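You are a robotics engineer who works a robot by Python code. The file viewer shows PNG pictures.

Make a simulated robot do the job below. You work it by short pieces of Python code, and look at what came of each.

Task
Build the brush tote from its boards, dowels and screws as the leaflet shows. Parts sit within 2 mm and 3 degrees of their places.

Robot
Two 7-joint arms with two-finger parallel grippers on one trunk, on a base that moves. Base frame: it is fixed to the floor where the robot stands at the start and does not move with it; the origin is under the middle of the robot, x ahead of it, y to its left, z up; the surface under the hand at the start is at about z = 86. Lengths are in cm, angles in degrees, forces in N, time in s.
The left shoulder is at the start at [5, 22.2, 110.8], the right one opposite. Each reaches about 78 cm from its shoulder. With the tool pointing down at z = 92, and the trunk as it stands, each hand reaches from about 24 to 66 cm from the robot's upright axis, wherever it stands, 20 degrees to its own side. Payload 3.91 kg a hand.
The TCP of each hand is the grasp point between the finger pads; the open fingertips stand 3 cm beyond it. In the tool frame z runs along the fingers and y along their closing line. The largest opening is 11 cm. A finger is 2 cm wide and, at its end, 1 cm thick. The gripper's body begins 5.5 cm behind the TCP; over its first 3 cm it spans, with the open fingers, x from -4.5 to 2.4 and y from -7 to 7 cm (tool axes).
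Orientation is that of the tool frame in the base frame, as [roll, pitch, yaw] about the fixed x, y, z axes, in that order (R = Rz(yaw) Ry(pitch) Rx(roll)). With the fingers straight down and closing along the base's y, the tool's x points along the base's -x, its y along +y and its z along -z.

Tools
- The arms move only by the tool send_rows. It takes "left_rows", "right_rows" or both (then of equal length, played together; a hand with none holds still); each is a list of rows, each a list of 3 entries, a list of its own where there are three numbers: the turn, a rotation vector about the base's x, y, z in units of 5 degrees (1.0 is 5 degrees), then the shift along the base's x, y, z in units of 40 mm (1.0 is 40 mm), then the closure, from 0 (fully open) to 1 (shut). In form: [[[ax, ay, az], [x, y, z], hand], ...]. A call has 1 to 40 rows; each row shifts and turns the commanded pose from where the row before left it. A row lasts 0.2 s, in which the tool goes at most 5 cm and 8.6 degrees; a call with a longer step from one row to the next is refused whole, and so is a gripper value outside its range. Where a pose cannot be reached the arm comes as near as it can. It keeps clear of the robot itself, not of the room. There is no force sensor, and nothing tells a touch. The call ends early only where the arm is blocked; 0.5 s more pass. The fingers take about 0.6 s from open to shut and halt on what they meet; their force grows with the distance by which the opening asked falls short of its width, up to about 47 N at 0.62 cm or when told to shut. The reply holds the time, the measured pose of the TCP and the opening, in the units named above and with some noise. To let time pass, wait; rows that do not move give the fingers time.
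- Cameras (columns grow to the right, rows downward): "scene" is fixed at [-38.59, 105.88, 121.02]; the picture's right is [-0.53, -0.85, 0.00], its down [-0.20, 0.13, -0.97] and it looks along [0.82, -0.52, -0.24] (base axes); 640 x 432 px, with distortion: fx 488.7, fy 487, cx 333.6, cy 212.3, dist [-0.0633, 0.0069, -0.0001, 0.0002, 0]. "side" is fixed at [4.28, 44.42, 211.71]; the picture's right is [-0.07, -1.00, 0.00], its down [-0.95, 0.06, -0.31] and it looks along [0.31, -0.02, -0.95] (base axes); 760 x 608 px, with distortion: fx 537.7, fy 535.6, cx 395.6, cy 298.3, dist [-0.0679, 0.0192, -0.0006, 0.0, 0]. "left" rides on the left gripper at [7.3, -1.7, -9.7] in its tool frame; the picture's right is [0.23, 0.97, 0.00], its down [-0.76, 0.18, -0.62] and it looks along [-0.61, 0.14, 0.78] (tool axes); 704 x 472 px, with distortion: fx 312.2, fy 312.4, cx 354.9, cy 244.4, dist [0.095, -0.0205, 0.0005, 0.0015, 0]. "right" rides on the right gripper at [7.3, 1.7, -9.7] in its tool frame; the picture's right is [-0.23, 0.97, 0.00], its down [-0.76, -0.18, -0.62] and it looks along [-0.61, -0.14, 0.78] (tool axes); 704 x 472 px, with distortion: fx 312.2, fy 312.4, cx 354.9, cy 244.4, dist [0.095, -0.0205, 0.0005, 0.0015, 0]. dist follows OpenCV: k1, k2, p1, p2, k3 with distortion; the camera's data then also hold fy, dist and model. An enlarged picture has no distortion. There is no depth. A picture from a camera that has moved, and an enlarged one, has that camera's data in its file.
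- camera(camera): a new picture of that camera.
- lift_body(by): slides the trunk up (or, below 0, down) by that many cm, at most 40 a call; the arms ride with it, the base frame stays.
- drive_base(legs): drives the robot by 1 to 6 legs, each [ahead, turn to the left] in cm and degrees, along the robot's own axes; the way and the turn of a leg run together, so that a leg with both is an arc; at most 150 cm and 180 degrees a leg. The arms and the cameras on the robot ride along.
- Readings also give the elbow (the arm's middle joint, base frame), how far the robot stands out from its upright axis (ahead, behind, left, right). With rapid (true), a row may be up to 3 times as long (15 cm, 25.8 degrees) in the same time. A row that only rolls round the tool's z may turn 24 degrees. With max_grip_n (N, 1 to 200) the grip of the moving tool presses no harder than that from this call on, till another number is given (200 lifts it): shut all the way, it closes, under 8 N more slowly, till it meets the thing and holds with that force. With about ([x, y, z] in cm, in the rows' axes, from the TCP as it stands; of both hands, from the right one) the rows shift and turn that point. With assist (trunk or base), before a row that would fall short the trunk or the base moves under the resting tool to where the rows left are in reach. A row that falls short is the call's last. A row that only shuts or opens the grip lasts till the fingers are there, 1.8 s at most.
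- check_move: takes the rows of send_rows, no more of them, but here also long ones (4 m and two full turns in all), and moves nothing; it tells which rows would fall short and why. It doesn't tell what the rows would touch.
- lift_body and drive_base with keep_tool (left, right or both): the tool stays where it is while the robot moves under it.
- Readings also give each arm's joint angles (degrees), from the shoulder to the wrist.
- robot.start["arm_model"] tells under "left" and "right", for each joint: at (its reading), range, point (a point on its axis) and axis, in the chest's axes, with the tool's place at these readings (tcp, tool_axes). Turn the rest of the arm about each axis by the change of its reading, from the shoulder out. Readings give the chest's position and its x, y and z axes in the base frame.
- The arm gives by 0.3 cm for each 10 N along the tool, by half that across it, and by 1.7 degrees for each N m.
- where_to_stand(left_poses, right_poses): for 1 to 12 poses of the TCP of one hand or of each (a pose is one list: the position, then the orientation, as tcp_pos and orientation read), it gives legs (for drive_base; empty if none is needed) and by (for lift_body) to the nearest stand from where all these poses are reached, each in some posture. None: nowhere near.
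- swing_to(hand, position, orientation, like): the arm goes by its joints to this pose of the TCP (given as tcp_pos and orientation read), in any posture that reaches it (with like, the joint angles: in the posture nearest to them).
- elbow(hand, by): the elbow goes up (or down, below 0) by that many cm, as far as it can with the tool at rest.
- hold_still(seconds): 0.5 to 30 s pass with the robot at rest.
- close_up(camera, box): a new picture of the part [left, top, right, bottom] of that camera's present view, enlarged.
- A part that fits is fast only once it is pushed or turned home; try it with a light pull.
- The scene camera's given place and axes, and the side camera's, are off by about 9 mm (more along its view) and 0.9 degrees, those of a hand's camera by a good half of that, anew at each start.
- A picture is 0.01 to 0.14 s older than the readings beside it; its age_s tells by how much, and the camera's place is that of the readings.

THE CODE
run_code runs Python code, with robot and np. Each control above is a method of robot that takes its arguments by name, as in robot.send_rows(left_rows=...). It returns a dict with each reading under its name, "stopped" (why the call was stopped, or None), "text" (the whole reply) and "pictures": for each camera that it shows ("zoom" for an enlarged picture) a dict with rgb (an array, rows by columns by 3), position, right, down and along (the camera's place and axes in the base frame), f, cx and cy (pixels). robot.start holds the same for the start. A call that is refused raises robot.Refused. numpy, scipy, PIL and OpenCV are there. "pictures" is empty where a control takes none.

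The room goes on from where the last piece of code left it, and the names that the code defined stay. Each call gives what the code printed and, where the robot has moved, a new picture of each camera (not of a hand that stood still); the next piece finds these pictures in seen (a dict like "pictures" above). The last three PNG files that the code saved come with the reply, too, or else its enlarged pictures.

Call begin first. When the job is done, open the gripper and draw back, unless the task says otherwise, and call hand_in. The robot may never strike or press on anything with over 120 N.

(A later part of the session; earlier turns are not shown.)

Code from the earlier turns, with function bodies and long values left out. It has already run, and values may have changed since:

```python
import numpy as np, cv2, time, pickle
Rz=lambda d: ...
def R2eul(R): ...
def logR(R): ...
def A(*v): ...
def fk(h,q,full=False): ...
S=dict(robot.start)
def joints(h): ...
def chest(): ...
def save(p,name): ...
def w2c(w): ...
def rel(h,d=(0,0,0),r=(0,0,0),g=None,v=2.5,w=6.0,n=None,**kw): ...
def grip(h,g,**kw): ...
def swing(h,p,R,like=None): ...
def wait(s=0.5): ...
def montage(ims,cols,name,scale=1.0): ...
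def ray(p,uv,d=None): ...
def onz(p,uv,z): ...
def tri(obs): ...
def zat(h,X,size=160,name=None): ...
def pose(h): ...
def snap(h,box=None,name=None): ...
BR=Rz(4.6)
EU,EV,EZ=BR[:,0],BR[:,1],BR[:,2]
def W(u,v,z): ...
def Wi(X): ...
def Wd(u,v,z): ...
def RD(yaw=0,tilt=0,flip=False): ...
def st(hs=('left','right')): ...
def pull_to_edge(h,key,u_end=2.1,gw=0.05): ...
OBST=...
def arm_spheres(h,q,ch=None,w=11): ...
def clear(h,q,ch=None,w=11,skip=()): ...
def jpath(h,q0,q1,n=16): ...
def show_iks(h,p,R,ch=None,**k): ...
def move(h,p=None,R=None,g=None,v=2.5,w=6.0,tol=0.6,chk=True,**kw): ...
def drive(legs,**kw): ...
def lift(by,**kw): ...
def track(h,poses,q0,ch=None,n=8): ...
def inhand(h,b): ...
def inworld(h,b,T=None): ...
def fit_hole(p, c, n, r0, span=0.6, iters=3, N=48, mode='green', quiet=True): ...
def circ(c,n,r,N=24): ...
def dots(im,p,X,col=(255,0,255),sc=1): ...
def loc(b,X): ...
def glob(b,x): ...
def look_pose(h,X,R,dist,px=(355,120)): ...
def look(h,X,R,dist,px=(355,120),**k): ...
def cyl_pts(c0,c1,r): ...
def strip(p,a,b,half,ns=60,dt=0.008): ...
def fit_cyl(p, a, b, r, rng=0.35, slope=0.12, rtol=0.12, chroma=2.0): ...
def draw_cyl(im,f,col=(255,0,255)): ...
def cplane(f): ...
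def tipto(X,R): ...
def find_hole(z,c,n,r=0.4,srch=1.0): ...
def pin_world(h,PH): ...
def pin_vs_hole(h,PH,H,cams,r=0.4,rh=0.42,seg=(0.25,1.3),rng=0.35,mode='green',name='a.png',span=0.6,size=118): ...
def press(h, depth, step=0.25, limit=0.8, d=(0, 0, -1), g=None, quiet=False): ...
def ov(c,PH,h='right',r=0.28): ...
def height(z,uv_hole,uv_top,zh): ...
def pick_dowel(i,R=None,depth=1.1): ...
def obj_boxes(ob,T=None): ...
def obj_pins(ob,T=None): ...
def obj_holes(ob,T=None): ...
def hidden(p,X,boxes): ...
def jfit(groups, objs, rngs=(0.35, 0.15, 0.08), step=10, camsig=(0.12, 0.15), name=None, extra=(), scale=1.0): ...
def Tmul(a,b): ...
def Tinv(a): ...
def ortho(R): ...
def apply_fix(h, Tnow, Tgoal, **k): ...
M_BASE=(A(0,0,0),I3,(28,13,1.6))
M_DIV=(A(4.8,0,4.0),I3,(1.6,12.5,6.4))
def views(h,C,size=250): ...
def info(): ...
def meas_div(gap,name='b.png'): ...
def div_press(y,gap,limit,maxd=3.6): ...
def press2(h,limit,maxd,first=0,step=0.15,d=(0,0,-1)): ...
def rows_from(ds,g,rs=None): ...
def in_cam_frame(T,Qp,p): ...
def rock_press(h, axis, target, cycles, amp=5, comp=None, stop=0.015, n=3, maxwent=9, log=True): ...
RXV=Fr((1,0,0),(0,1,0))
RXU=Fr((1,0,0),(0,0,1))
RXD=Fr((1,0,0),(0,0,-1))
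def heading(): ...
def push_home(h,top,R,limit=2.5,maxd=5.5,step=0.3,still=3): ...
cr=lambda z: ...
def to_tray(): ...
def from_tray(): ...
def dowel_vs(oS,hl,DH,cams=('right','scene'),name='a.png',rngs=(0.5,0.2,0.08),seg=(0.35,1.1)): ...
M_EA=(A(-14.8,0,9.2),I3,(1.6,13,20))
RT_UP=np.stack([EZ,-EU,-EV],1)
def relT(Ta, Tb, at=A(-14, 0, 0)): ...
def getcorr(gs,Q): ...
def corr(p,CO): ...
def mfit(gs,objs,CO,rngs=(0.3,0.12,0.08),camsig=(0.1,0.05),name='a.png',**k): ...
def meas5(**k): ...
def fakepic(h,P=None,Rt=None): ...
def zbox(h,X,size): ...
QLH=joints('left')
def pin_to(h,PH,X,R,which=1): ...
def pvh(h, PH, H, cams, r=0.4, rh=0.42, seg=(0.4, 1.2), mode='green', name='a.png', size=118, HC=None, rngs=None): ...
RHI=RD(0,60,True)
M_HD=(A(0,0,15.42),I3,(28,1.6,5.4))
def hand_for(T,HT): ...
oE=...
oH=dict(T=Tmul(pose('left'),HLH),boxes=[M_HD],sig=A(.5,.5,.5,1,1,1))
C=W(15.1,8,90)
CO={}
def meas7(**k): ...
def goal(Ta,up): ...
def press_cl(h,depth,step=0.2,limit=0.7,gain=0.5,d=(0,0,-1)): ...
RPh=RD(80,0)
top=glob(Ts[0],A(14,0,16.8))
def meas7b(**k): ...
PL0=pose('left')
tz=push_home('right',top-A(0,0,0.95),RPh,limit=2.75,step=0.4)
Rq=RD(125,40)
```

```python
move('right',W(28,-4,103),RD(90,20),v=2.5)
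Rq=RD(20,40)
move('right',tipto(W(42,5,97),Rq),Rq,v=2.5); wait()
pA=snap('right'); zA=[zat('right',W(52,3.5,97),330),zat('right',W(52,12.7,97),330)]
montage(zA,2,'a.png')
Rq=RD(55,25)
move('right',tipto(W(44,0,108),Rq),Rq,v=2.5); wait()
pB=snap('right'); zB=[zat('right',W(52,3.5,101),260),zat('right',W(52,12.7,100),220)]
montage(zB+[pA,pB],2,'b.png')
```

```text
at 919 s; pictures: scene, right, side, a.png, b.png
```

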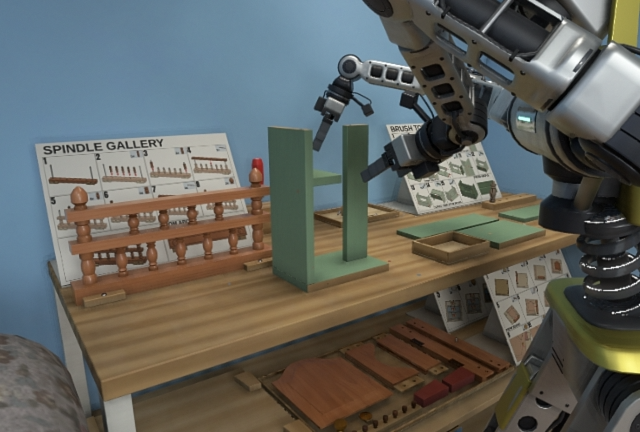

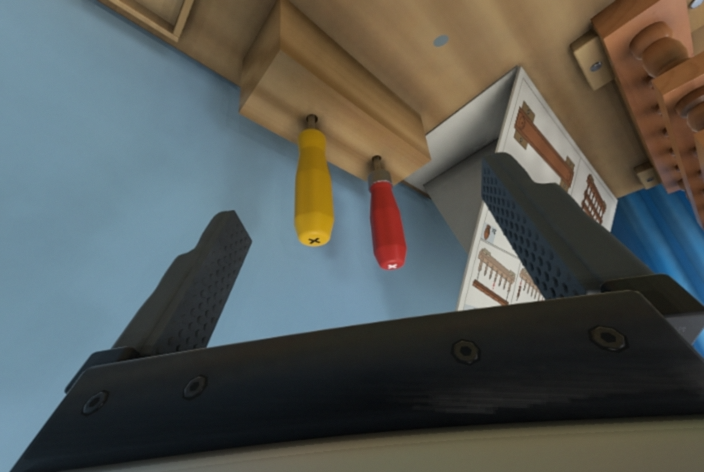

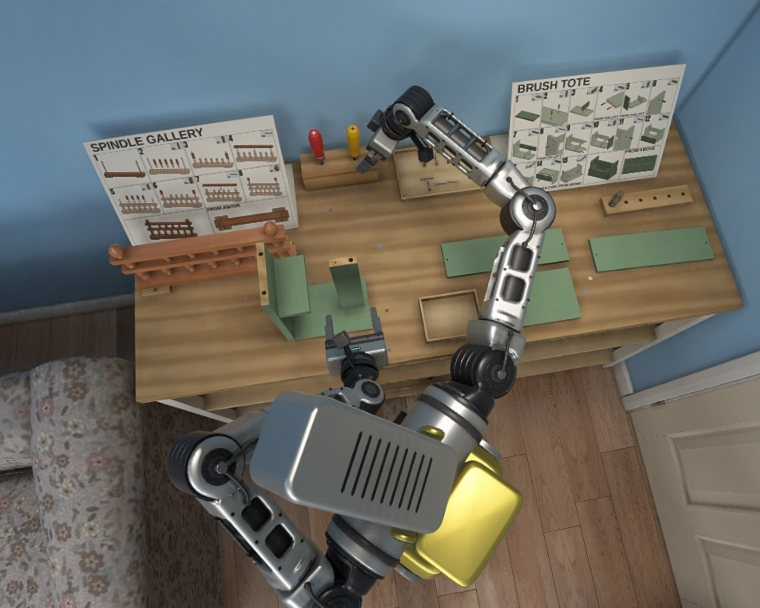

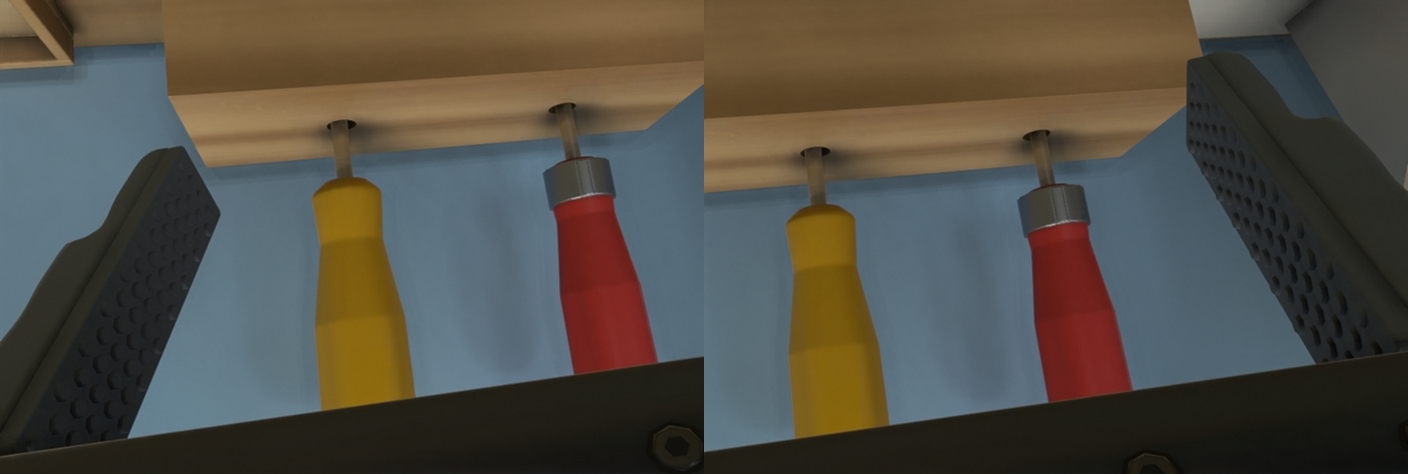

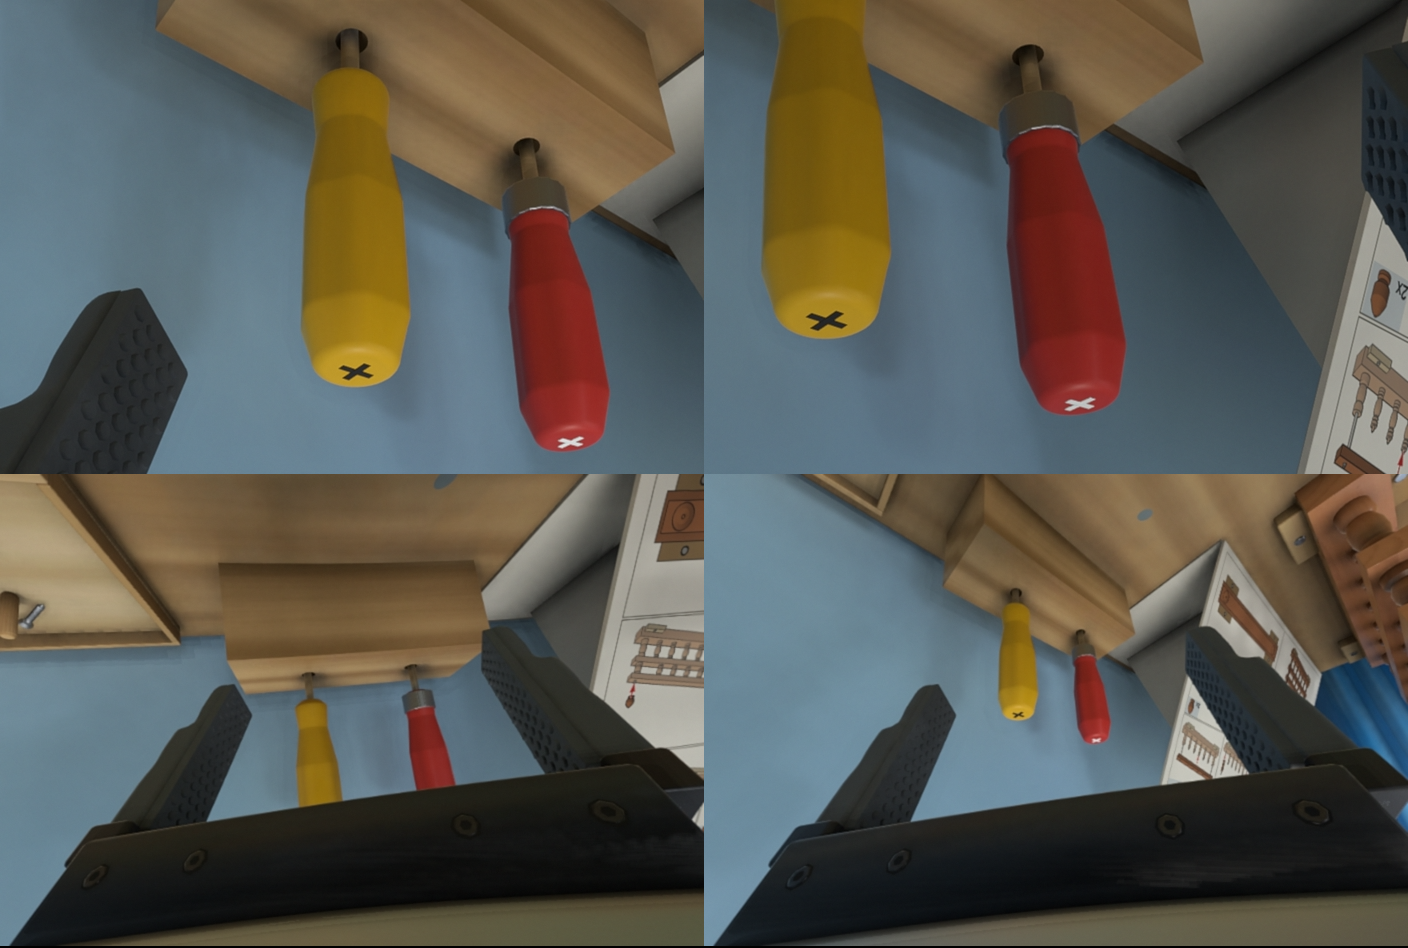

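```python
move('right',W(32,-14,112),RD(45,15),v=3)
T_=track('left',[(W(0,20,104),RD(0,75,True)),(W(2,24.95,97.8),RXU),(W(11.7,24.95,97.8),RXU),(W(11.7,24.95,104),RXU),(W(11.7,22,106),RXV),(W(11.7,18,107),RXD),(W(11.7,12,104.2),RXD),(W(11.7,8,104.2),RXD)],joints('left'))
for t in T_: print(t)
print(S['text'][:1500])
for v_ in (22,26,30):
    print(robot.where_to_stand(right_poses=[list(W(15.2,v_,z_))+list(R2eul(RD(y,0))) for z_ in (131,137) for y in (0,60,120,180)])['text'][:300])
```

```text
(-1, [121, 2, -134, 141, -164, 76, 139])
(-1, [118, -23, -147, 127, -164, 98, 172])
(-1, [114, -23, -147, 107, -164, 81, 172])
(-1, [127, -23, -147, 113, -164, 77, 172])
(-1, [12, -11, -39, 113, -164, 40, 83])
(-1, [-2, -23, -37, 114, -164, 42, 151])
(-1, [-18, -23, -42, 111, -164, 33, 138])
(-1, [-29, -23, -47, 110, -164, 30, 129])
t: 920.5
left_tcp_pos: [32.74, 50.0, 107.99]
left_orientation: [179.8, -60.4, 5.9]
left_grip_width: 7.98
left_joint angles: [126.6, -9.2, -107.5, 123.9, -140.2, 62.2, 119.1]
left_elbow: [6.4, 69.64, 134.19]
right_tcp_pos: [62.07, 28.67, 112.07]
right_orientation: [179.9, 14.9, -130.2]
right_grip_width: 11.0
right_joint angles: [127.7, 97.3, -97.5, 98.4, 89.7, -105.4, 1.1]
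right_elbow: [41.54, 6.75, 115.98]
right joints allow a turn about the tool's z of: [170.0, -170.0]
trunk travel left (down, up): [-42.1, 6.2]
robot x, y, heading: [-0.21, 37.95, 49.5]
stands out: [36.4, 29.3, 29.3, 60.3]
chest position: [-0.15, 37.76, 117.38]
chest axes: [[0.6489, 0.7609, -0.0001], [-0.7609, 0.6489, 0.0], [0.0001, 0.0, 1.0]]
legs: [[0.0, 63.4], [16.77, 0.0], [0.0, -33.4]]
by: 0.0
legs: [[0.0, 56.3], [27.04, 0.0], [0.0, -26.3]]
by: 0.0
legs: [[0.0, 56.3], [27.04, 0.0], [0.0, -26.3]]
by: 0.0
at 920 s; pictures: scene, right, side
```

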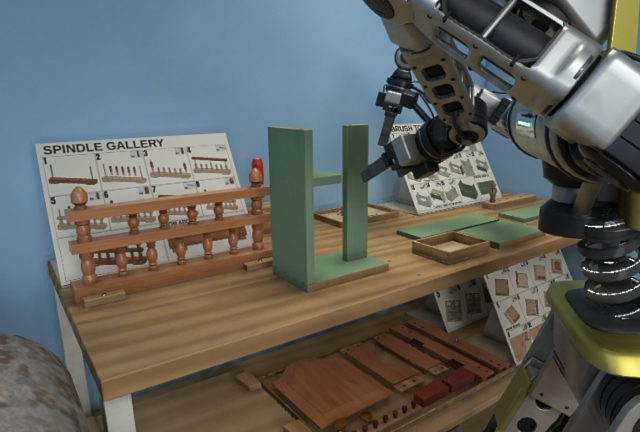

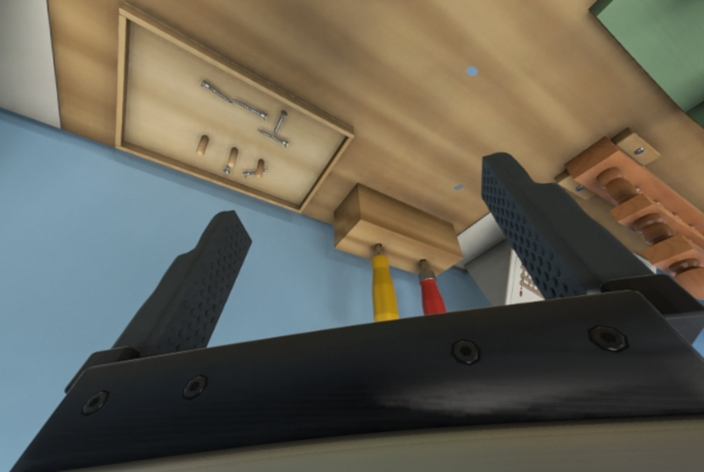

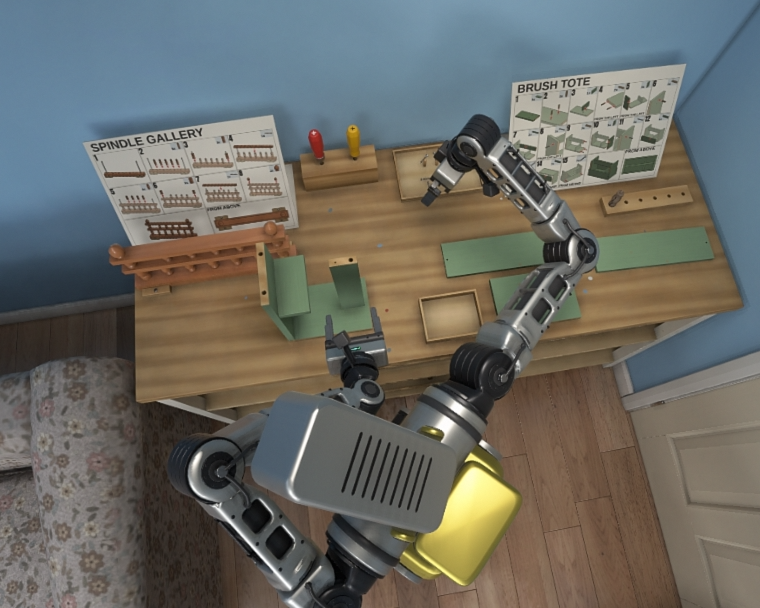

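```python
p_,R_,pts,axs=fk('right',A(0,0,0,2,0,0,0),True); print(pts.round(1),p_.round(1),R_.round(2))
print(np.linalg.norm(pts[5]-pts[1]),np.linalg.norm(p_-pts[5]))
# red driver: top cross and hole in block
top_r,res_=tri([(zB[1],(1079-704,404)),(zB[0],(570,442))]); 
hole_r,res2=tri([(zA[1],(1037-704,133)),(zB[1],(1028-704,52))]); print('hole',Wi(hole_r),res2)
hole_y,res2=tri([(zA[0],(342,124)),(zB[0],(351,40))]); print('hole y',Wi(hole_y),res2)
o_,D_=ray(zB[1],(1079-704,404)); t_=((hole_r-o_)[:2]@D_[0][:2])/(D_[0][:2]@D_[0][:2]); print('top',Wi(o_+t_*D_[0]))
```

```text
[[  5.  -15.8   0. ]
 [  5.  -22.2   0. ]
 [  5.  -22.2  -8.9]
 [  7.  -22.2 -29.8]
 [  5.3 -22.2 -39. ]
 [  6.  -22.2 -58.6]
 [  6.2 -22.2 -64.1]] [  6.7 -22.2 -77.6] [[-1.   -0.    0.03]
 [-0.    1.    0.  ]
 [-0.03  0.   -1.  ]]
58.62163815541152 18.99999993378567
hole [51.847 12.353 92.841] [0.013 0.013]
hole y [51.913  3.824 92.845] [0.017 0.017]
top [ 51.917  12.297 105.77 ]
at 920 s; pictures: none, as the robot has not moved
```

```python
OBST['asm_handle']=(14.3,16,6.8,12.3,86,116)
T_=track('left',[(W(2,24.95,97.8),RXU),(W(11.7,24.95,97.8),RXU),(W(11.7,24.95,104),RXU),(W(11.7,23,107),RXV),(W(11.7,20,108),RXD),(W(11.7,18,104.2),RXD),(W(11.7,14,104.2),RXD)],QLH)
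for t in T_: print(t)
Pw=W(-6,34,112); Rw=RD(10,70,True)
print(track('left',[(Pw,Rw)],joints('left')))
qa=np.array(track('left',[(Pw,Rw)],joints('left'))[0][1],float); qb=np.array(track('left',[(Pw,Rw)],QLH)[0][1],float); print(qa,qb,jpath('left',qa,qb))
print([Wi(chest()[0]+chest()[1]@fk('left',qa+(qb-qa)*t)[0]).round(0).tolist() for t in (0.25,.5,.75)])
```

```text
(22, [68, 32, -112, 122, -46, -56, -70])
(24, [62, 19, -98, 103, -40, -44, -75])
(34, [67, 21, -93, 110, -27, -45, -86])
(31, [41, 12, -63, 113, -11, -42, -41])
(15, [18, -8, -46, 114, -1, -43, 8])
(16, [19, -3, -54, 111, -12, -37, 24])
(18, [21, -5, -61, 110, -23, -41, 34])
[(-1, [106, 58, -104, 144, -155, 52, 83])]
[ 106.   58. -104.  144. -155.   52.   83.] [ 115.   56. -112.  144.   23.  -50.  -91.] (9.6, 'asm_base', 12)
[[-9.0, 24.0, 109.0], [-9.0, 19.0, 115.0], [-5.0, 25.0, 119.0]]
at 920 s; pictures: none, as the robot has not moved
```

```python
Pw=W(-1,38,122); Rw=RD(15,70,True)
ta=track('left',[(W(1,16,116),RD(0,62,True)),(Pw,Rw)],joints('left')); print(ta)
move('left',W(1,16,116),RD(0,62,True),v=2.5,g=w2c(4.5))
move('left',Pw,Rw,v=2.5)
qa=joints('left'); qb=qa.copy(); qb[4]+=180; qb[5]*=-1; qb[6]-=180
print(qa,qb,jpath('left',qa,qb),[Wi(chest()[0]+chest()[1]@fk('left',qa+(qb-qa)*t)[0]).round(0).tolist() for t in (0.25,.5,.75)])
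assert jpath('left',qa,qb)[0]>3
swing('left',Pw,Rw,like=qb); st('left')
move('left',W(2,27,103),RXU,v=2.5)
move('left',W(2.5,24.95,97.8),RXU,v=2); wait()
oA=dict(T=(W(15.1,25.0,101.75),RT_UP),boxes=[M_EA,M_BASE,M_DIV,M_HD],sig=A(.5,.5,.4,.2,.2,1))
p=snap('left'); Ts,Q=jfit([[p]],[oA],camsig=(0.01,0.01),name='a.png'); TA=Ts[0]; print(Wi(TA[0]),BR.T@logR(TA[1]@RT_UP.T)); st('left')
```

```text
[(11, [124, 15, -96, 133, -131, 62, 98]), (9, [117, 50, -94, 128, -129, 52, 71])]
[ 140.7   44.5 -120.8  127.8 -131.5   38.4   85.8] [ 140.7   44.5 -120.8  127.8   48.5  -38.4  -94.2] (7.8, 'asm_base', 14) [[-2.0, 29.0, 119.0], [-1.0, 26.0, 124.0], [1.0, 31.0, 127.0]]
left uvz [ -1.13  38.1  122.  ] z [ 0.909  0.243 -0.338] x [0.325 0.092 0.941] w 4.46 q [ 141.   44. -121.  128.   48.  -38.  -94.] elb [-45.  44. 134.]
  jfit edges 241 pins 0 holes 0 med 0.020 inl 0.82
[ 14.98   25.089 101.694] [ 0.206 -0.517  0.612]
left uvz [ 2.37 24.94 97.75] z [ 1.    -0.     0.002] x [-0.002 -0.002  1.   ] w 4.46 q [  76.   28. -120.  121.  -45.  -61.  -64.] elb [-32.  46. 110.]
at 933 s; pictures: scene, left, side, a.png
```

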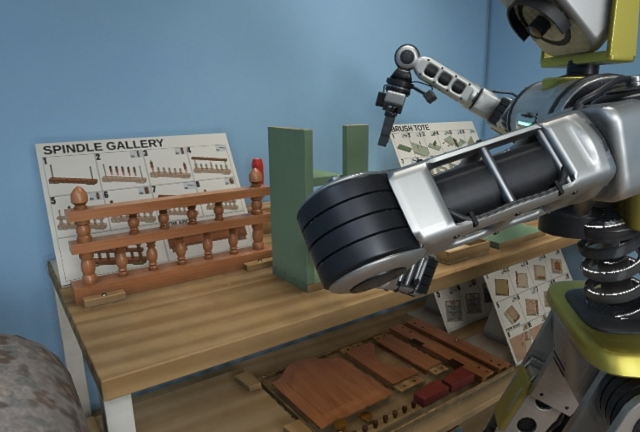

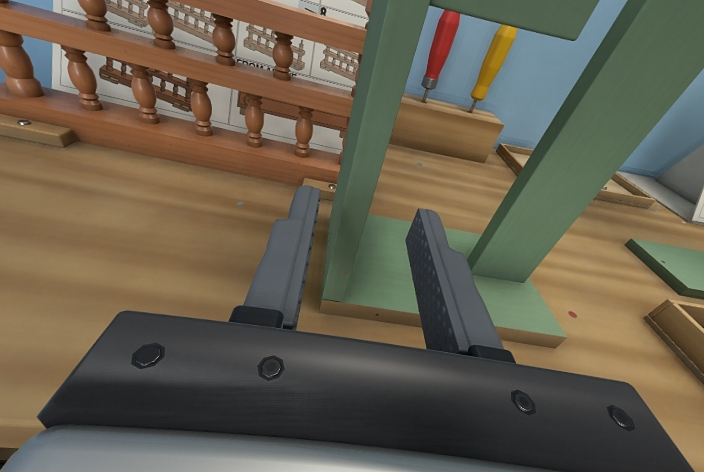

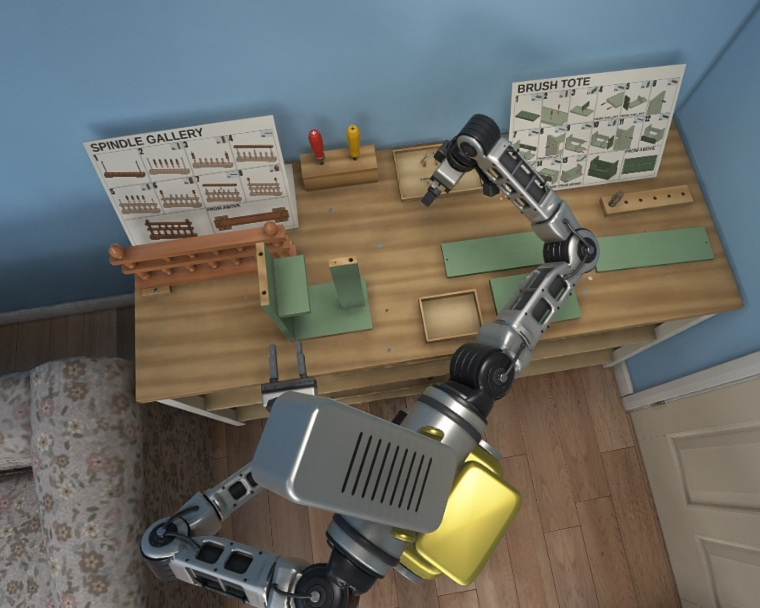

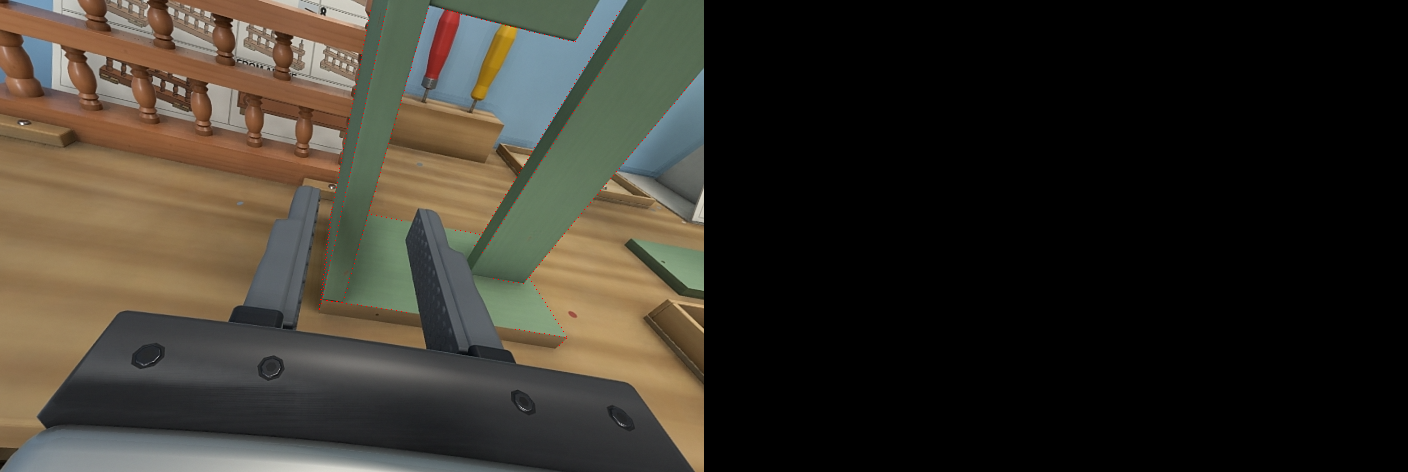

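```python
TA=(TA[0],Rz(0.4)@RT_UP)
Rg=Rz(0.4)@RXU; Pg=glob(TA,A(-4,2.3,0))
move('left',Pg-Rg[:,2]*6,Rg,v=1.5); move('left',Pg,Rg,v=1.2)
grip('left',w2c(2.2)); print(grip('left',1.0,max_grip_n=200)); wait(); snap('left')
HLA=Tmul(Tinv(pose('left')),TA); print(HLA)
rel('left',(0,0,2.5),v=0.6); wait()
oA['T']=Tmul(pose('left'),HLA); oA['sig']=A(.3,.3,.3,2,2,1)
p=snap('left'); Ts,Q=jfit([[p]],[oA],camsig=(0.01,0.01),name='a.png'); relT(oA['T'],Ts[0],at=A(-4,2.3,0)); print(BR.T@logR(Ts[0][1]@RT_UP.T)); st('left')
```

```text
1.59
(array([ 3.843, -0.085,  2.386]), array([[ 1.   , -0.003, -0.001],
       [ 0.001, -0.001,  1.   ],
       [-0.003, -1.   , -0.001]]))
  jfit edges 143 pins 0 holes 0 med 0.012 inl 0.94
  off [ 0.147 -0.153 -0.07 ] turn [ 0.4  -0.56  0.18]
[ 0.783 -0.593  0.248]
left uvz [ 12.52  25.07 100.27] z [ 1.     0.002 -0.002] x [ 0.002 -0.006  1.   ] w 1.59 q [  81.   15. -114.  104.  -34.  -53.  -62.] elb [-25.  44. 112.]
at 940 s; pictures: scene, left, side, a.png
```

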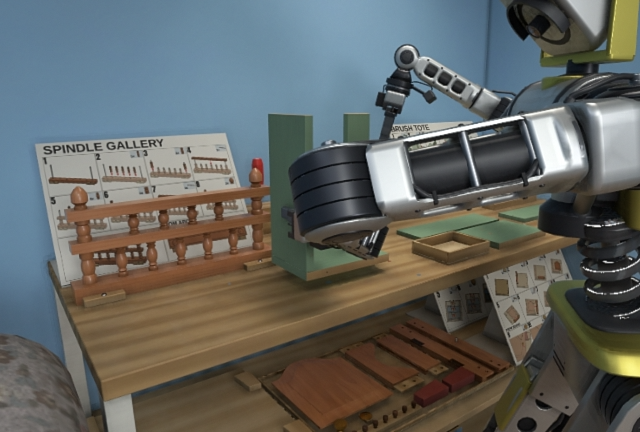

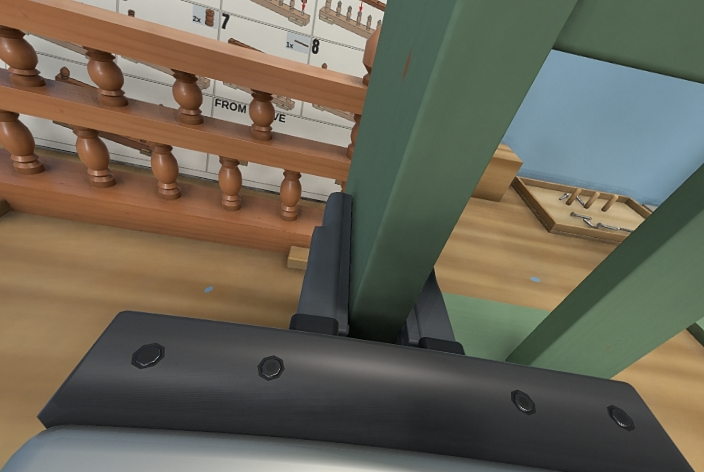

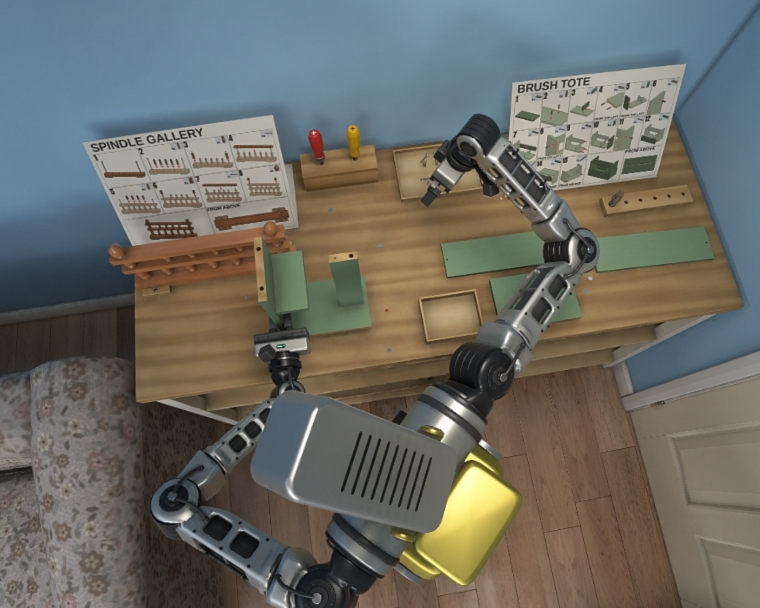

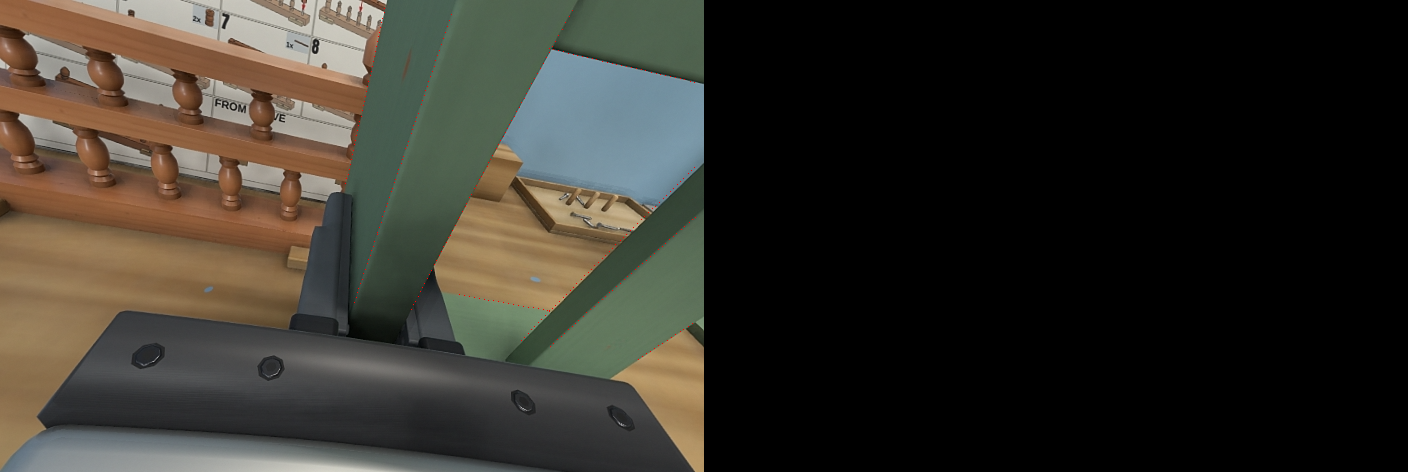

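```python
move('left',W(12.5,24.5,106),RXU,v=1.2)
move('left',W(12.5,23,108),RXV,v=1.2,w=4)
move('left',W(12.5,19,108),RXD,v=1.2,w=4)
move('left',W(12.5,18,105.2),RXD,v=0.8); wait(); st('left')
oA['T']=Tmul(pose('left'),HLA)
RT_DN=np.stack([-EZ,-EU,EV],1); print(BR.T@logR(oA['T'][1]@RT_DN.T))
done,lag=press('left',2.0,step=0.2,limit=0.2); wait(); st('left')
z=zat('scene',W(15,25,100),260,'a.png')
```

```text
left uvz [ 12.61  18.03 104.93] z [ 1.    -0.009 -0.002] x [-0.002  0.001 -1.   ] w 1.59 q [ 25.  -2. -56. 110. -12. -39.  28.] elb [-30.  27.  91.]
[ 0.115  0.316 -0.483]
press (sent,lag): [(0.2, 0.19), (0.4, 0.15), (0.6, 0.07), (0.8, 0.03), (1.0, 0.25)] side [ 0.05 -0.18  0.  ]
left uvz [ 12.61  17.97 104.04] z [ 1.    -0.009 -0.006] x [-0.006  0.003 -1.   ] w 1.59 q [ 24.  -2. -56. 109. -13. -38.  29.] elb [-31.  27.  91.]
at 958 s; pictures: scene, left, side, a.png
```

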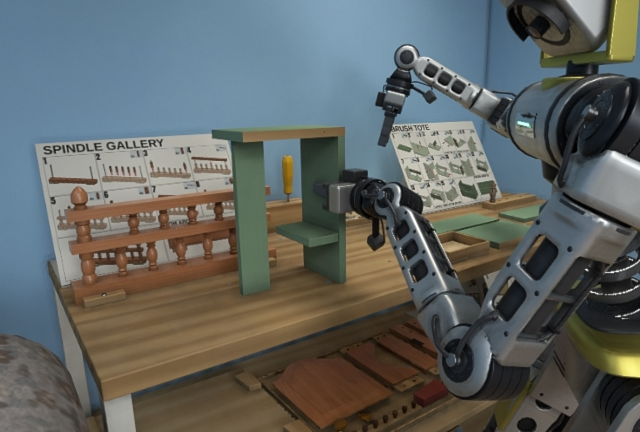

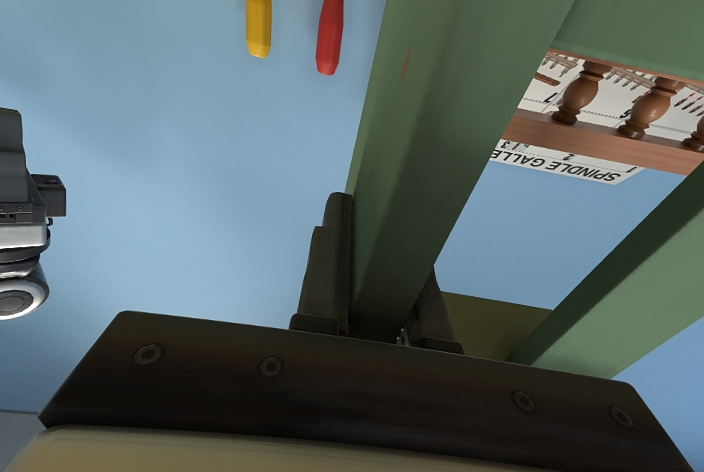

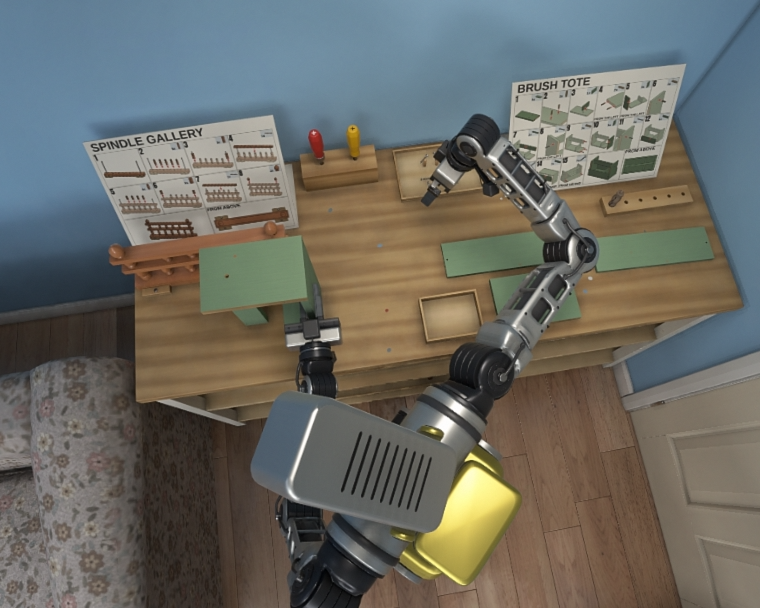

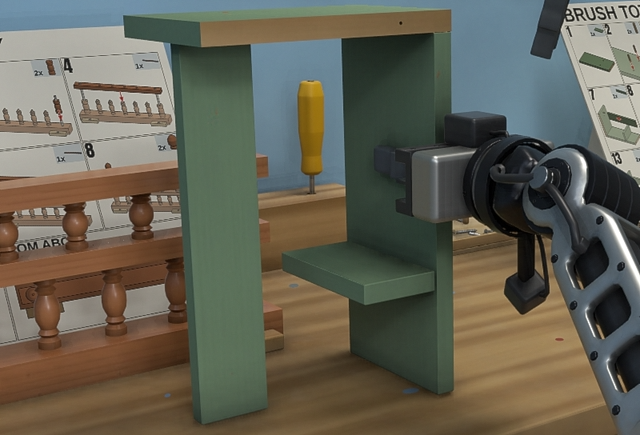

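```python
TA=Tmul(pose('left'),HLA); TA=(TA[0],Rz(-0.5)@RT_DN)
for k in('asm_base','asm_div','asm_handle'): OBST.pop(k)
OBST['asm']=(8.4,21.6,17.1,37.3,86,115.8)
RS=RD(90,0); Xs=W(44.9,-21,86.7)
move('right',tipto(Xs+Wd(-3,3,10),RS),RS,g=w2c(2.0),v=3); wait()
zs1=zat('right',Xs,200)
move('right',tipto(Xs+Wd(0,-0.5,2.5),RS),RS,v=2); wait()
zs2=zat('right',Xs,200); montage([zs1,zs2],2,'a.png'); st('right')
```

```text
right uvz [ 44.83 -21.67  92.34] z [ 0.001  0.002 -1.   ] x [-0.    -1.    -0.002] w 2.06 q [  94.   74. -114.   42.  106.  -77.  -79.] elb [ 17. -25. 117.]
at 963 s; pictures: scene, right, left, side, a.png
```

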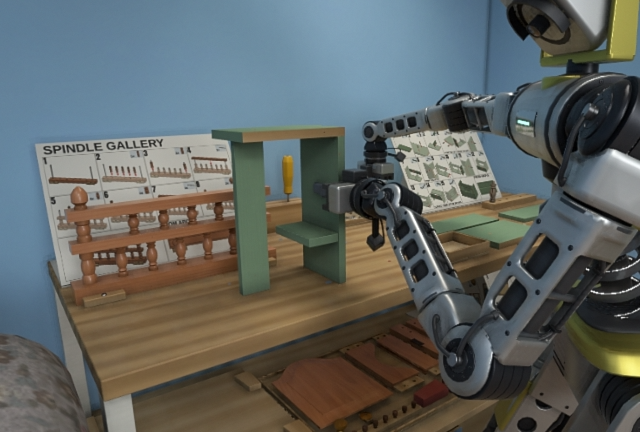

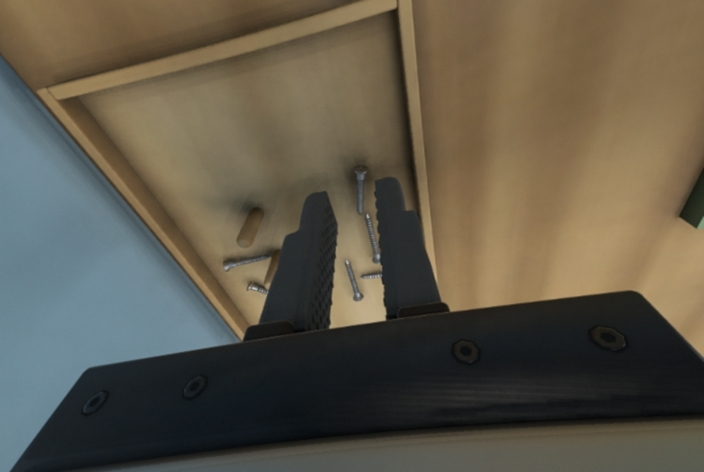

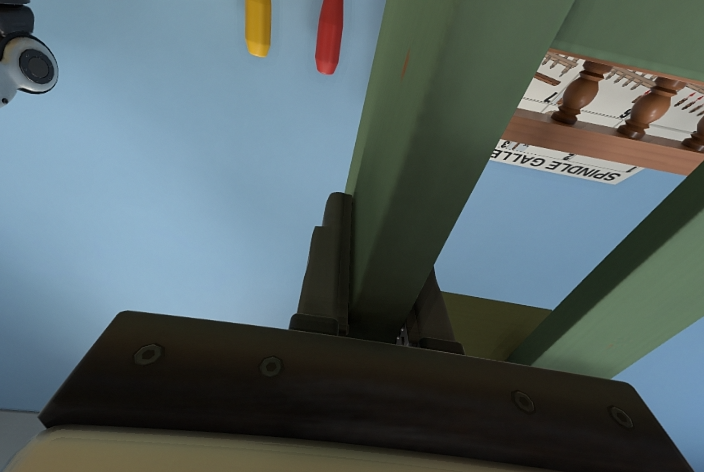

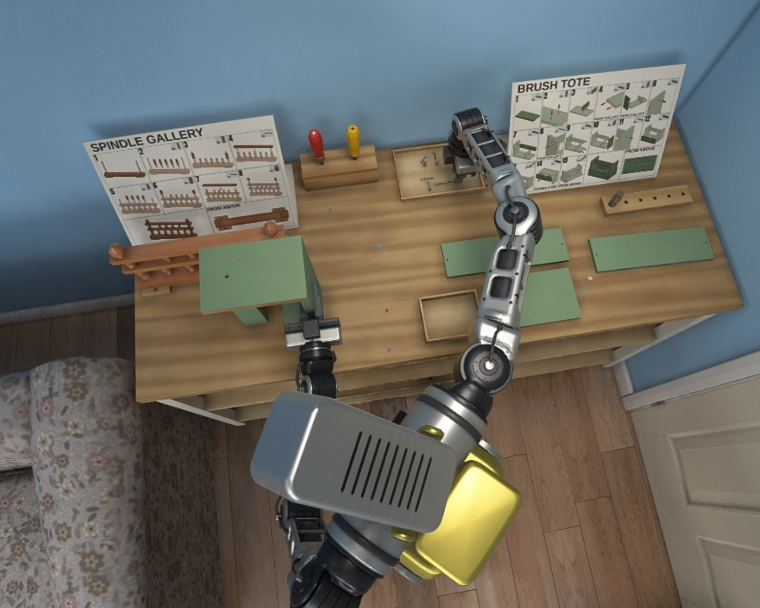

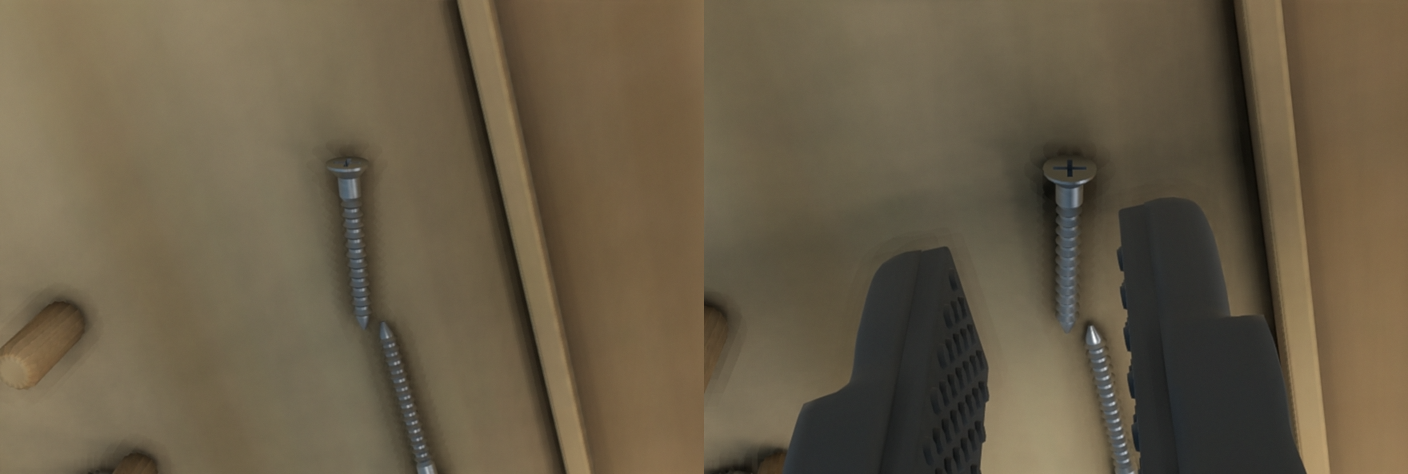

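```python
hd,e1=tri([(zs1,(347,163)),(zs2,(365.5,169))]); tp,e2=tri([(zs1,(364,329)),(zs2,(364,332))])
print(Wi(hd),e1,Wi(tp),e2,np.linalg.norm(hd-tp))
hd2=onz(zs2,(365.5,169),86.8)[0]; tp2=onz(zs2,(364,332),86.55)[0]; print(Wi(hd2),Wi(tp2),np.linalg.norm(hd2-tp2))
print(np.linalg.norm(onz(zs2,(339,170),86.8)[0]-onz(zs2,(393,171),86.8)[0]))
```

```text
[ 44.468 -22.061  86.853] [0.039 0.039] [ 45.156 -19.138  86.669] [0.043 0.043] 3.007999256231531
[ 44.437 -22.052  86.8  ] [ 45.131 -19.078  86.55 ] 3.06394531201619
0.799527368569001
at 963 s; pictures: none, as the robot has not moved
```

```python
move('right',tipto(W(44,-18,95),RD(60,5)),RD(60,5),g=0,v=2.5)
p=look('right',W(48.5,-17,86.7),RD(0,8),19,px=(355,130)); zt1=zat('right',W(48.5,-17,86.7),290,'a.png')
Rq=RD(-40,35)
move('right',tipto(W(36,-36,101),Rq),Rq,v=3); wait()
pl_=snap('right'); save(pl_,'b.png'); st('right')
```

```text
right uvz [ 34.75 -34.99 103.33] z [ 0.44  -0.366 -0.82 ] x [-0.627  0.528 -0.573] w 10.94 q [114. 119. -98. 103.  49. -90.  64.] elb [  1. -39. 112.]
at 971 s; pictures: scene, right, left, side, a.png, b.png
```

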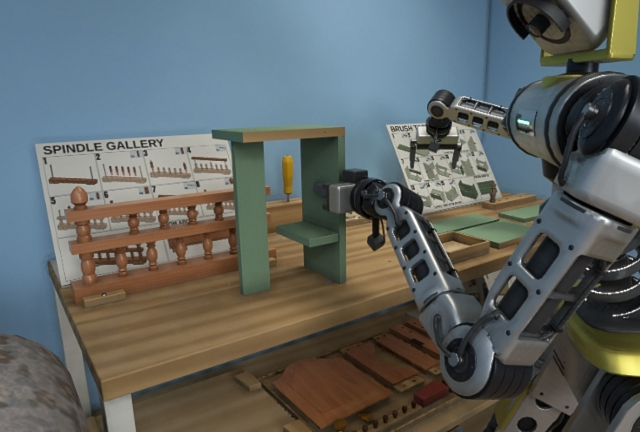

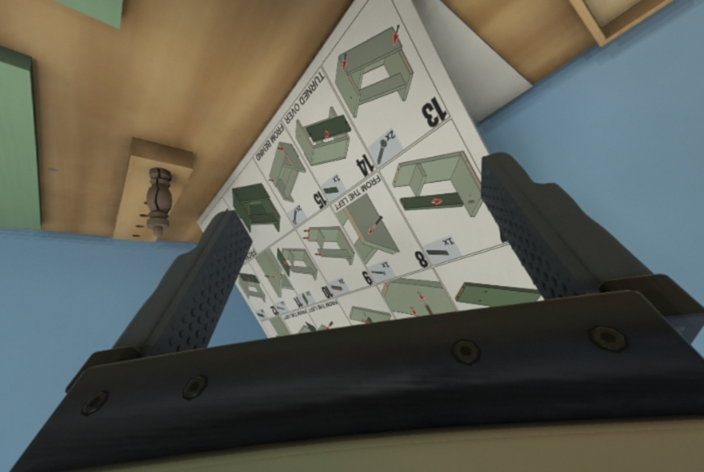

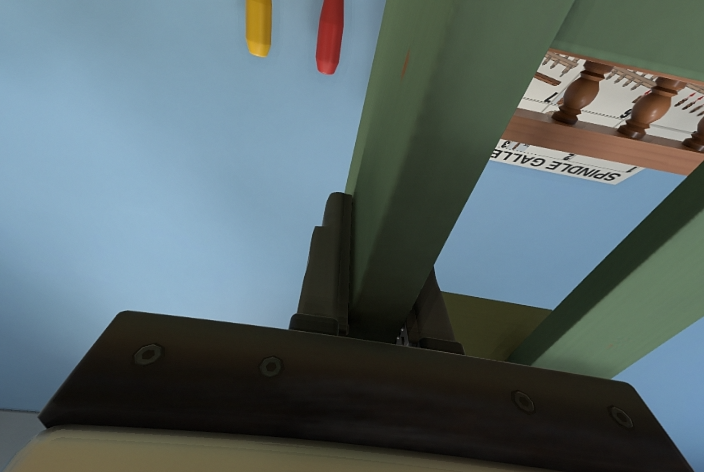

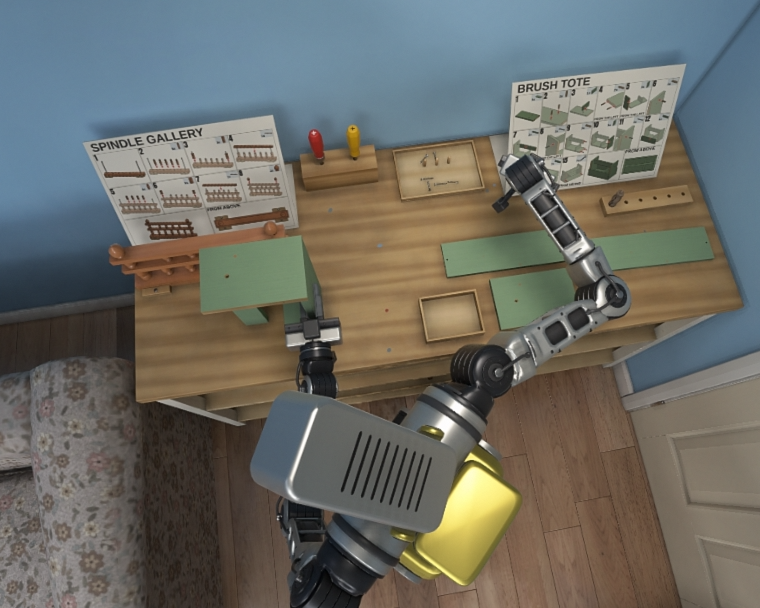

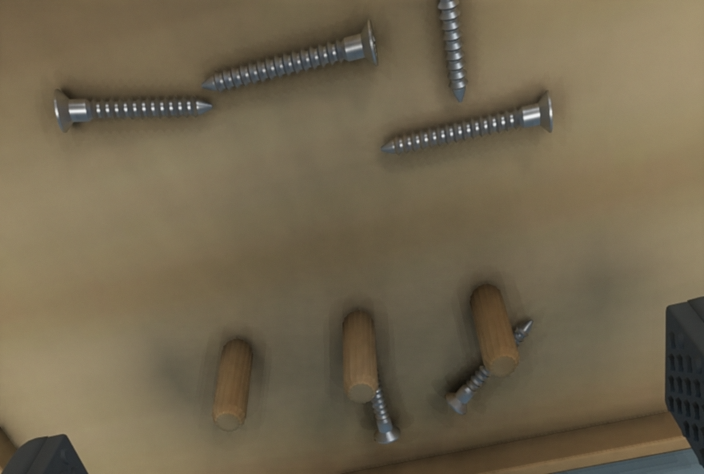

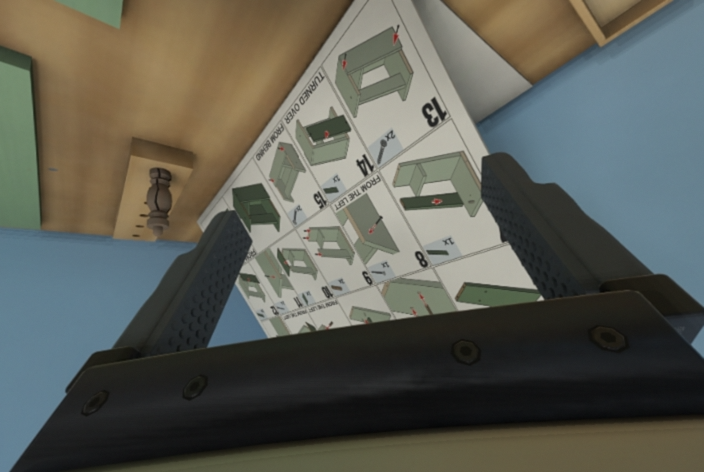

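```python
def scr(z,h_,t_):
    a=onz(z,h_,86.82)[0]; b=onz(z,t_,86.6)[0]; print(Wi(a).round(2),Wi(b).round(2),round(np.linalg.norm(a-b),2)); return a,b
SCR={}
SCR[1]=scr(zt1,(58,111),(213,106)); SCR[2]=scr(zt1,(374,41),(203,87)); SCR[3]=scr(zt1,(551,111),(382,148)); SCR[6]=scr(zt1,(455,405),(532,320))
save(cv2.resize(np.asarray(p['rgb'])[0:240,200:500],None,fx=3,fy=3,interpolation=cv2.INTER_CUBIC),'b.png')
ims=[]
for (x,y) in((385,150),(378,272),(297,214),(318,292)):
    z=snap('right',box=[x-59,y-40,x+59,y+40]); ims.append(np.asarray(z['rgb'])[::-1,::-1])
montage(ims,2,'a.png')
```

```text
[ 44.53 -22.21  86.82] [ 45.25 -19.18  86.6 ] 3.12
[ 44.82 -15.7   86.82] [ 44.86 -19.25  86.6 ] 3.55
[ 46.93 -12.41  86.82] [ 46.9  -15.97  86.6 ] 3.56
[ 54.12 -15.42  86.82] [ 52.03 -13.1   86.6 ] 3.13
at 971 s; pictures: b.png, a.png
```

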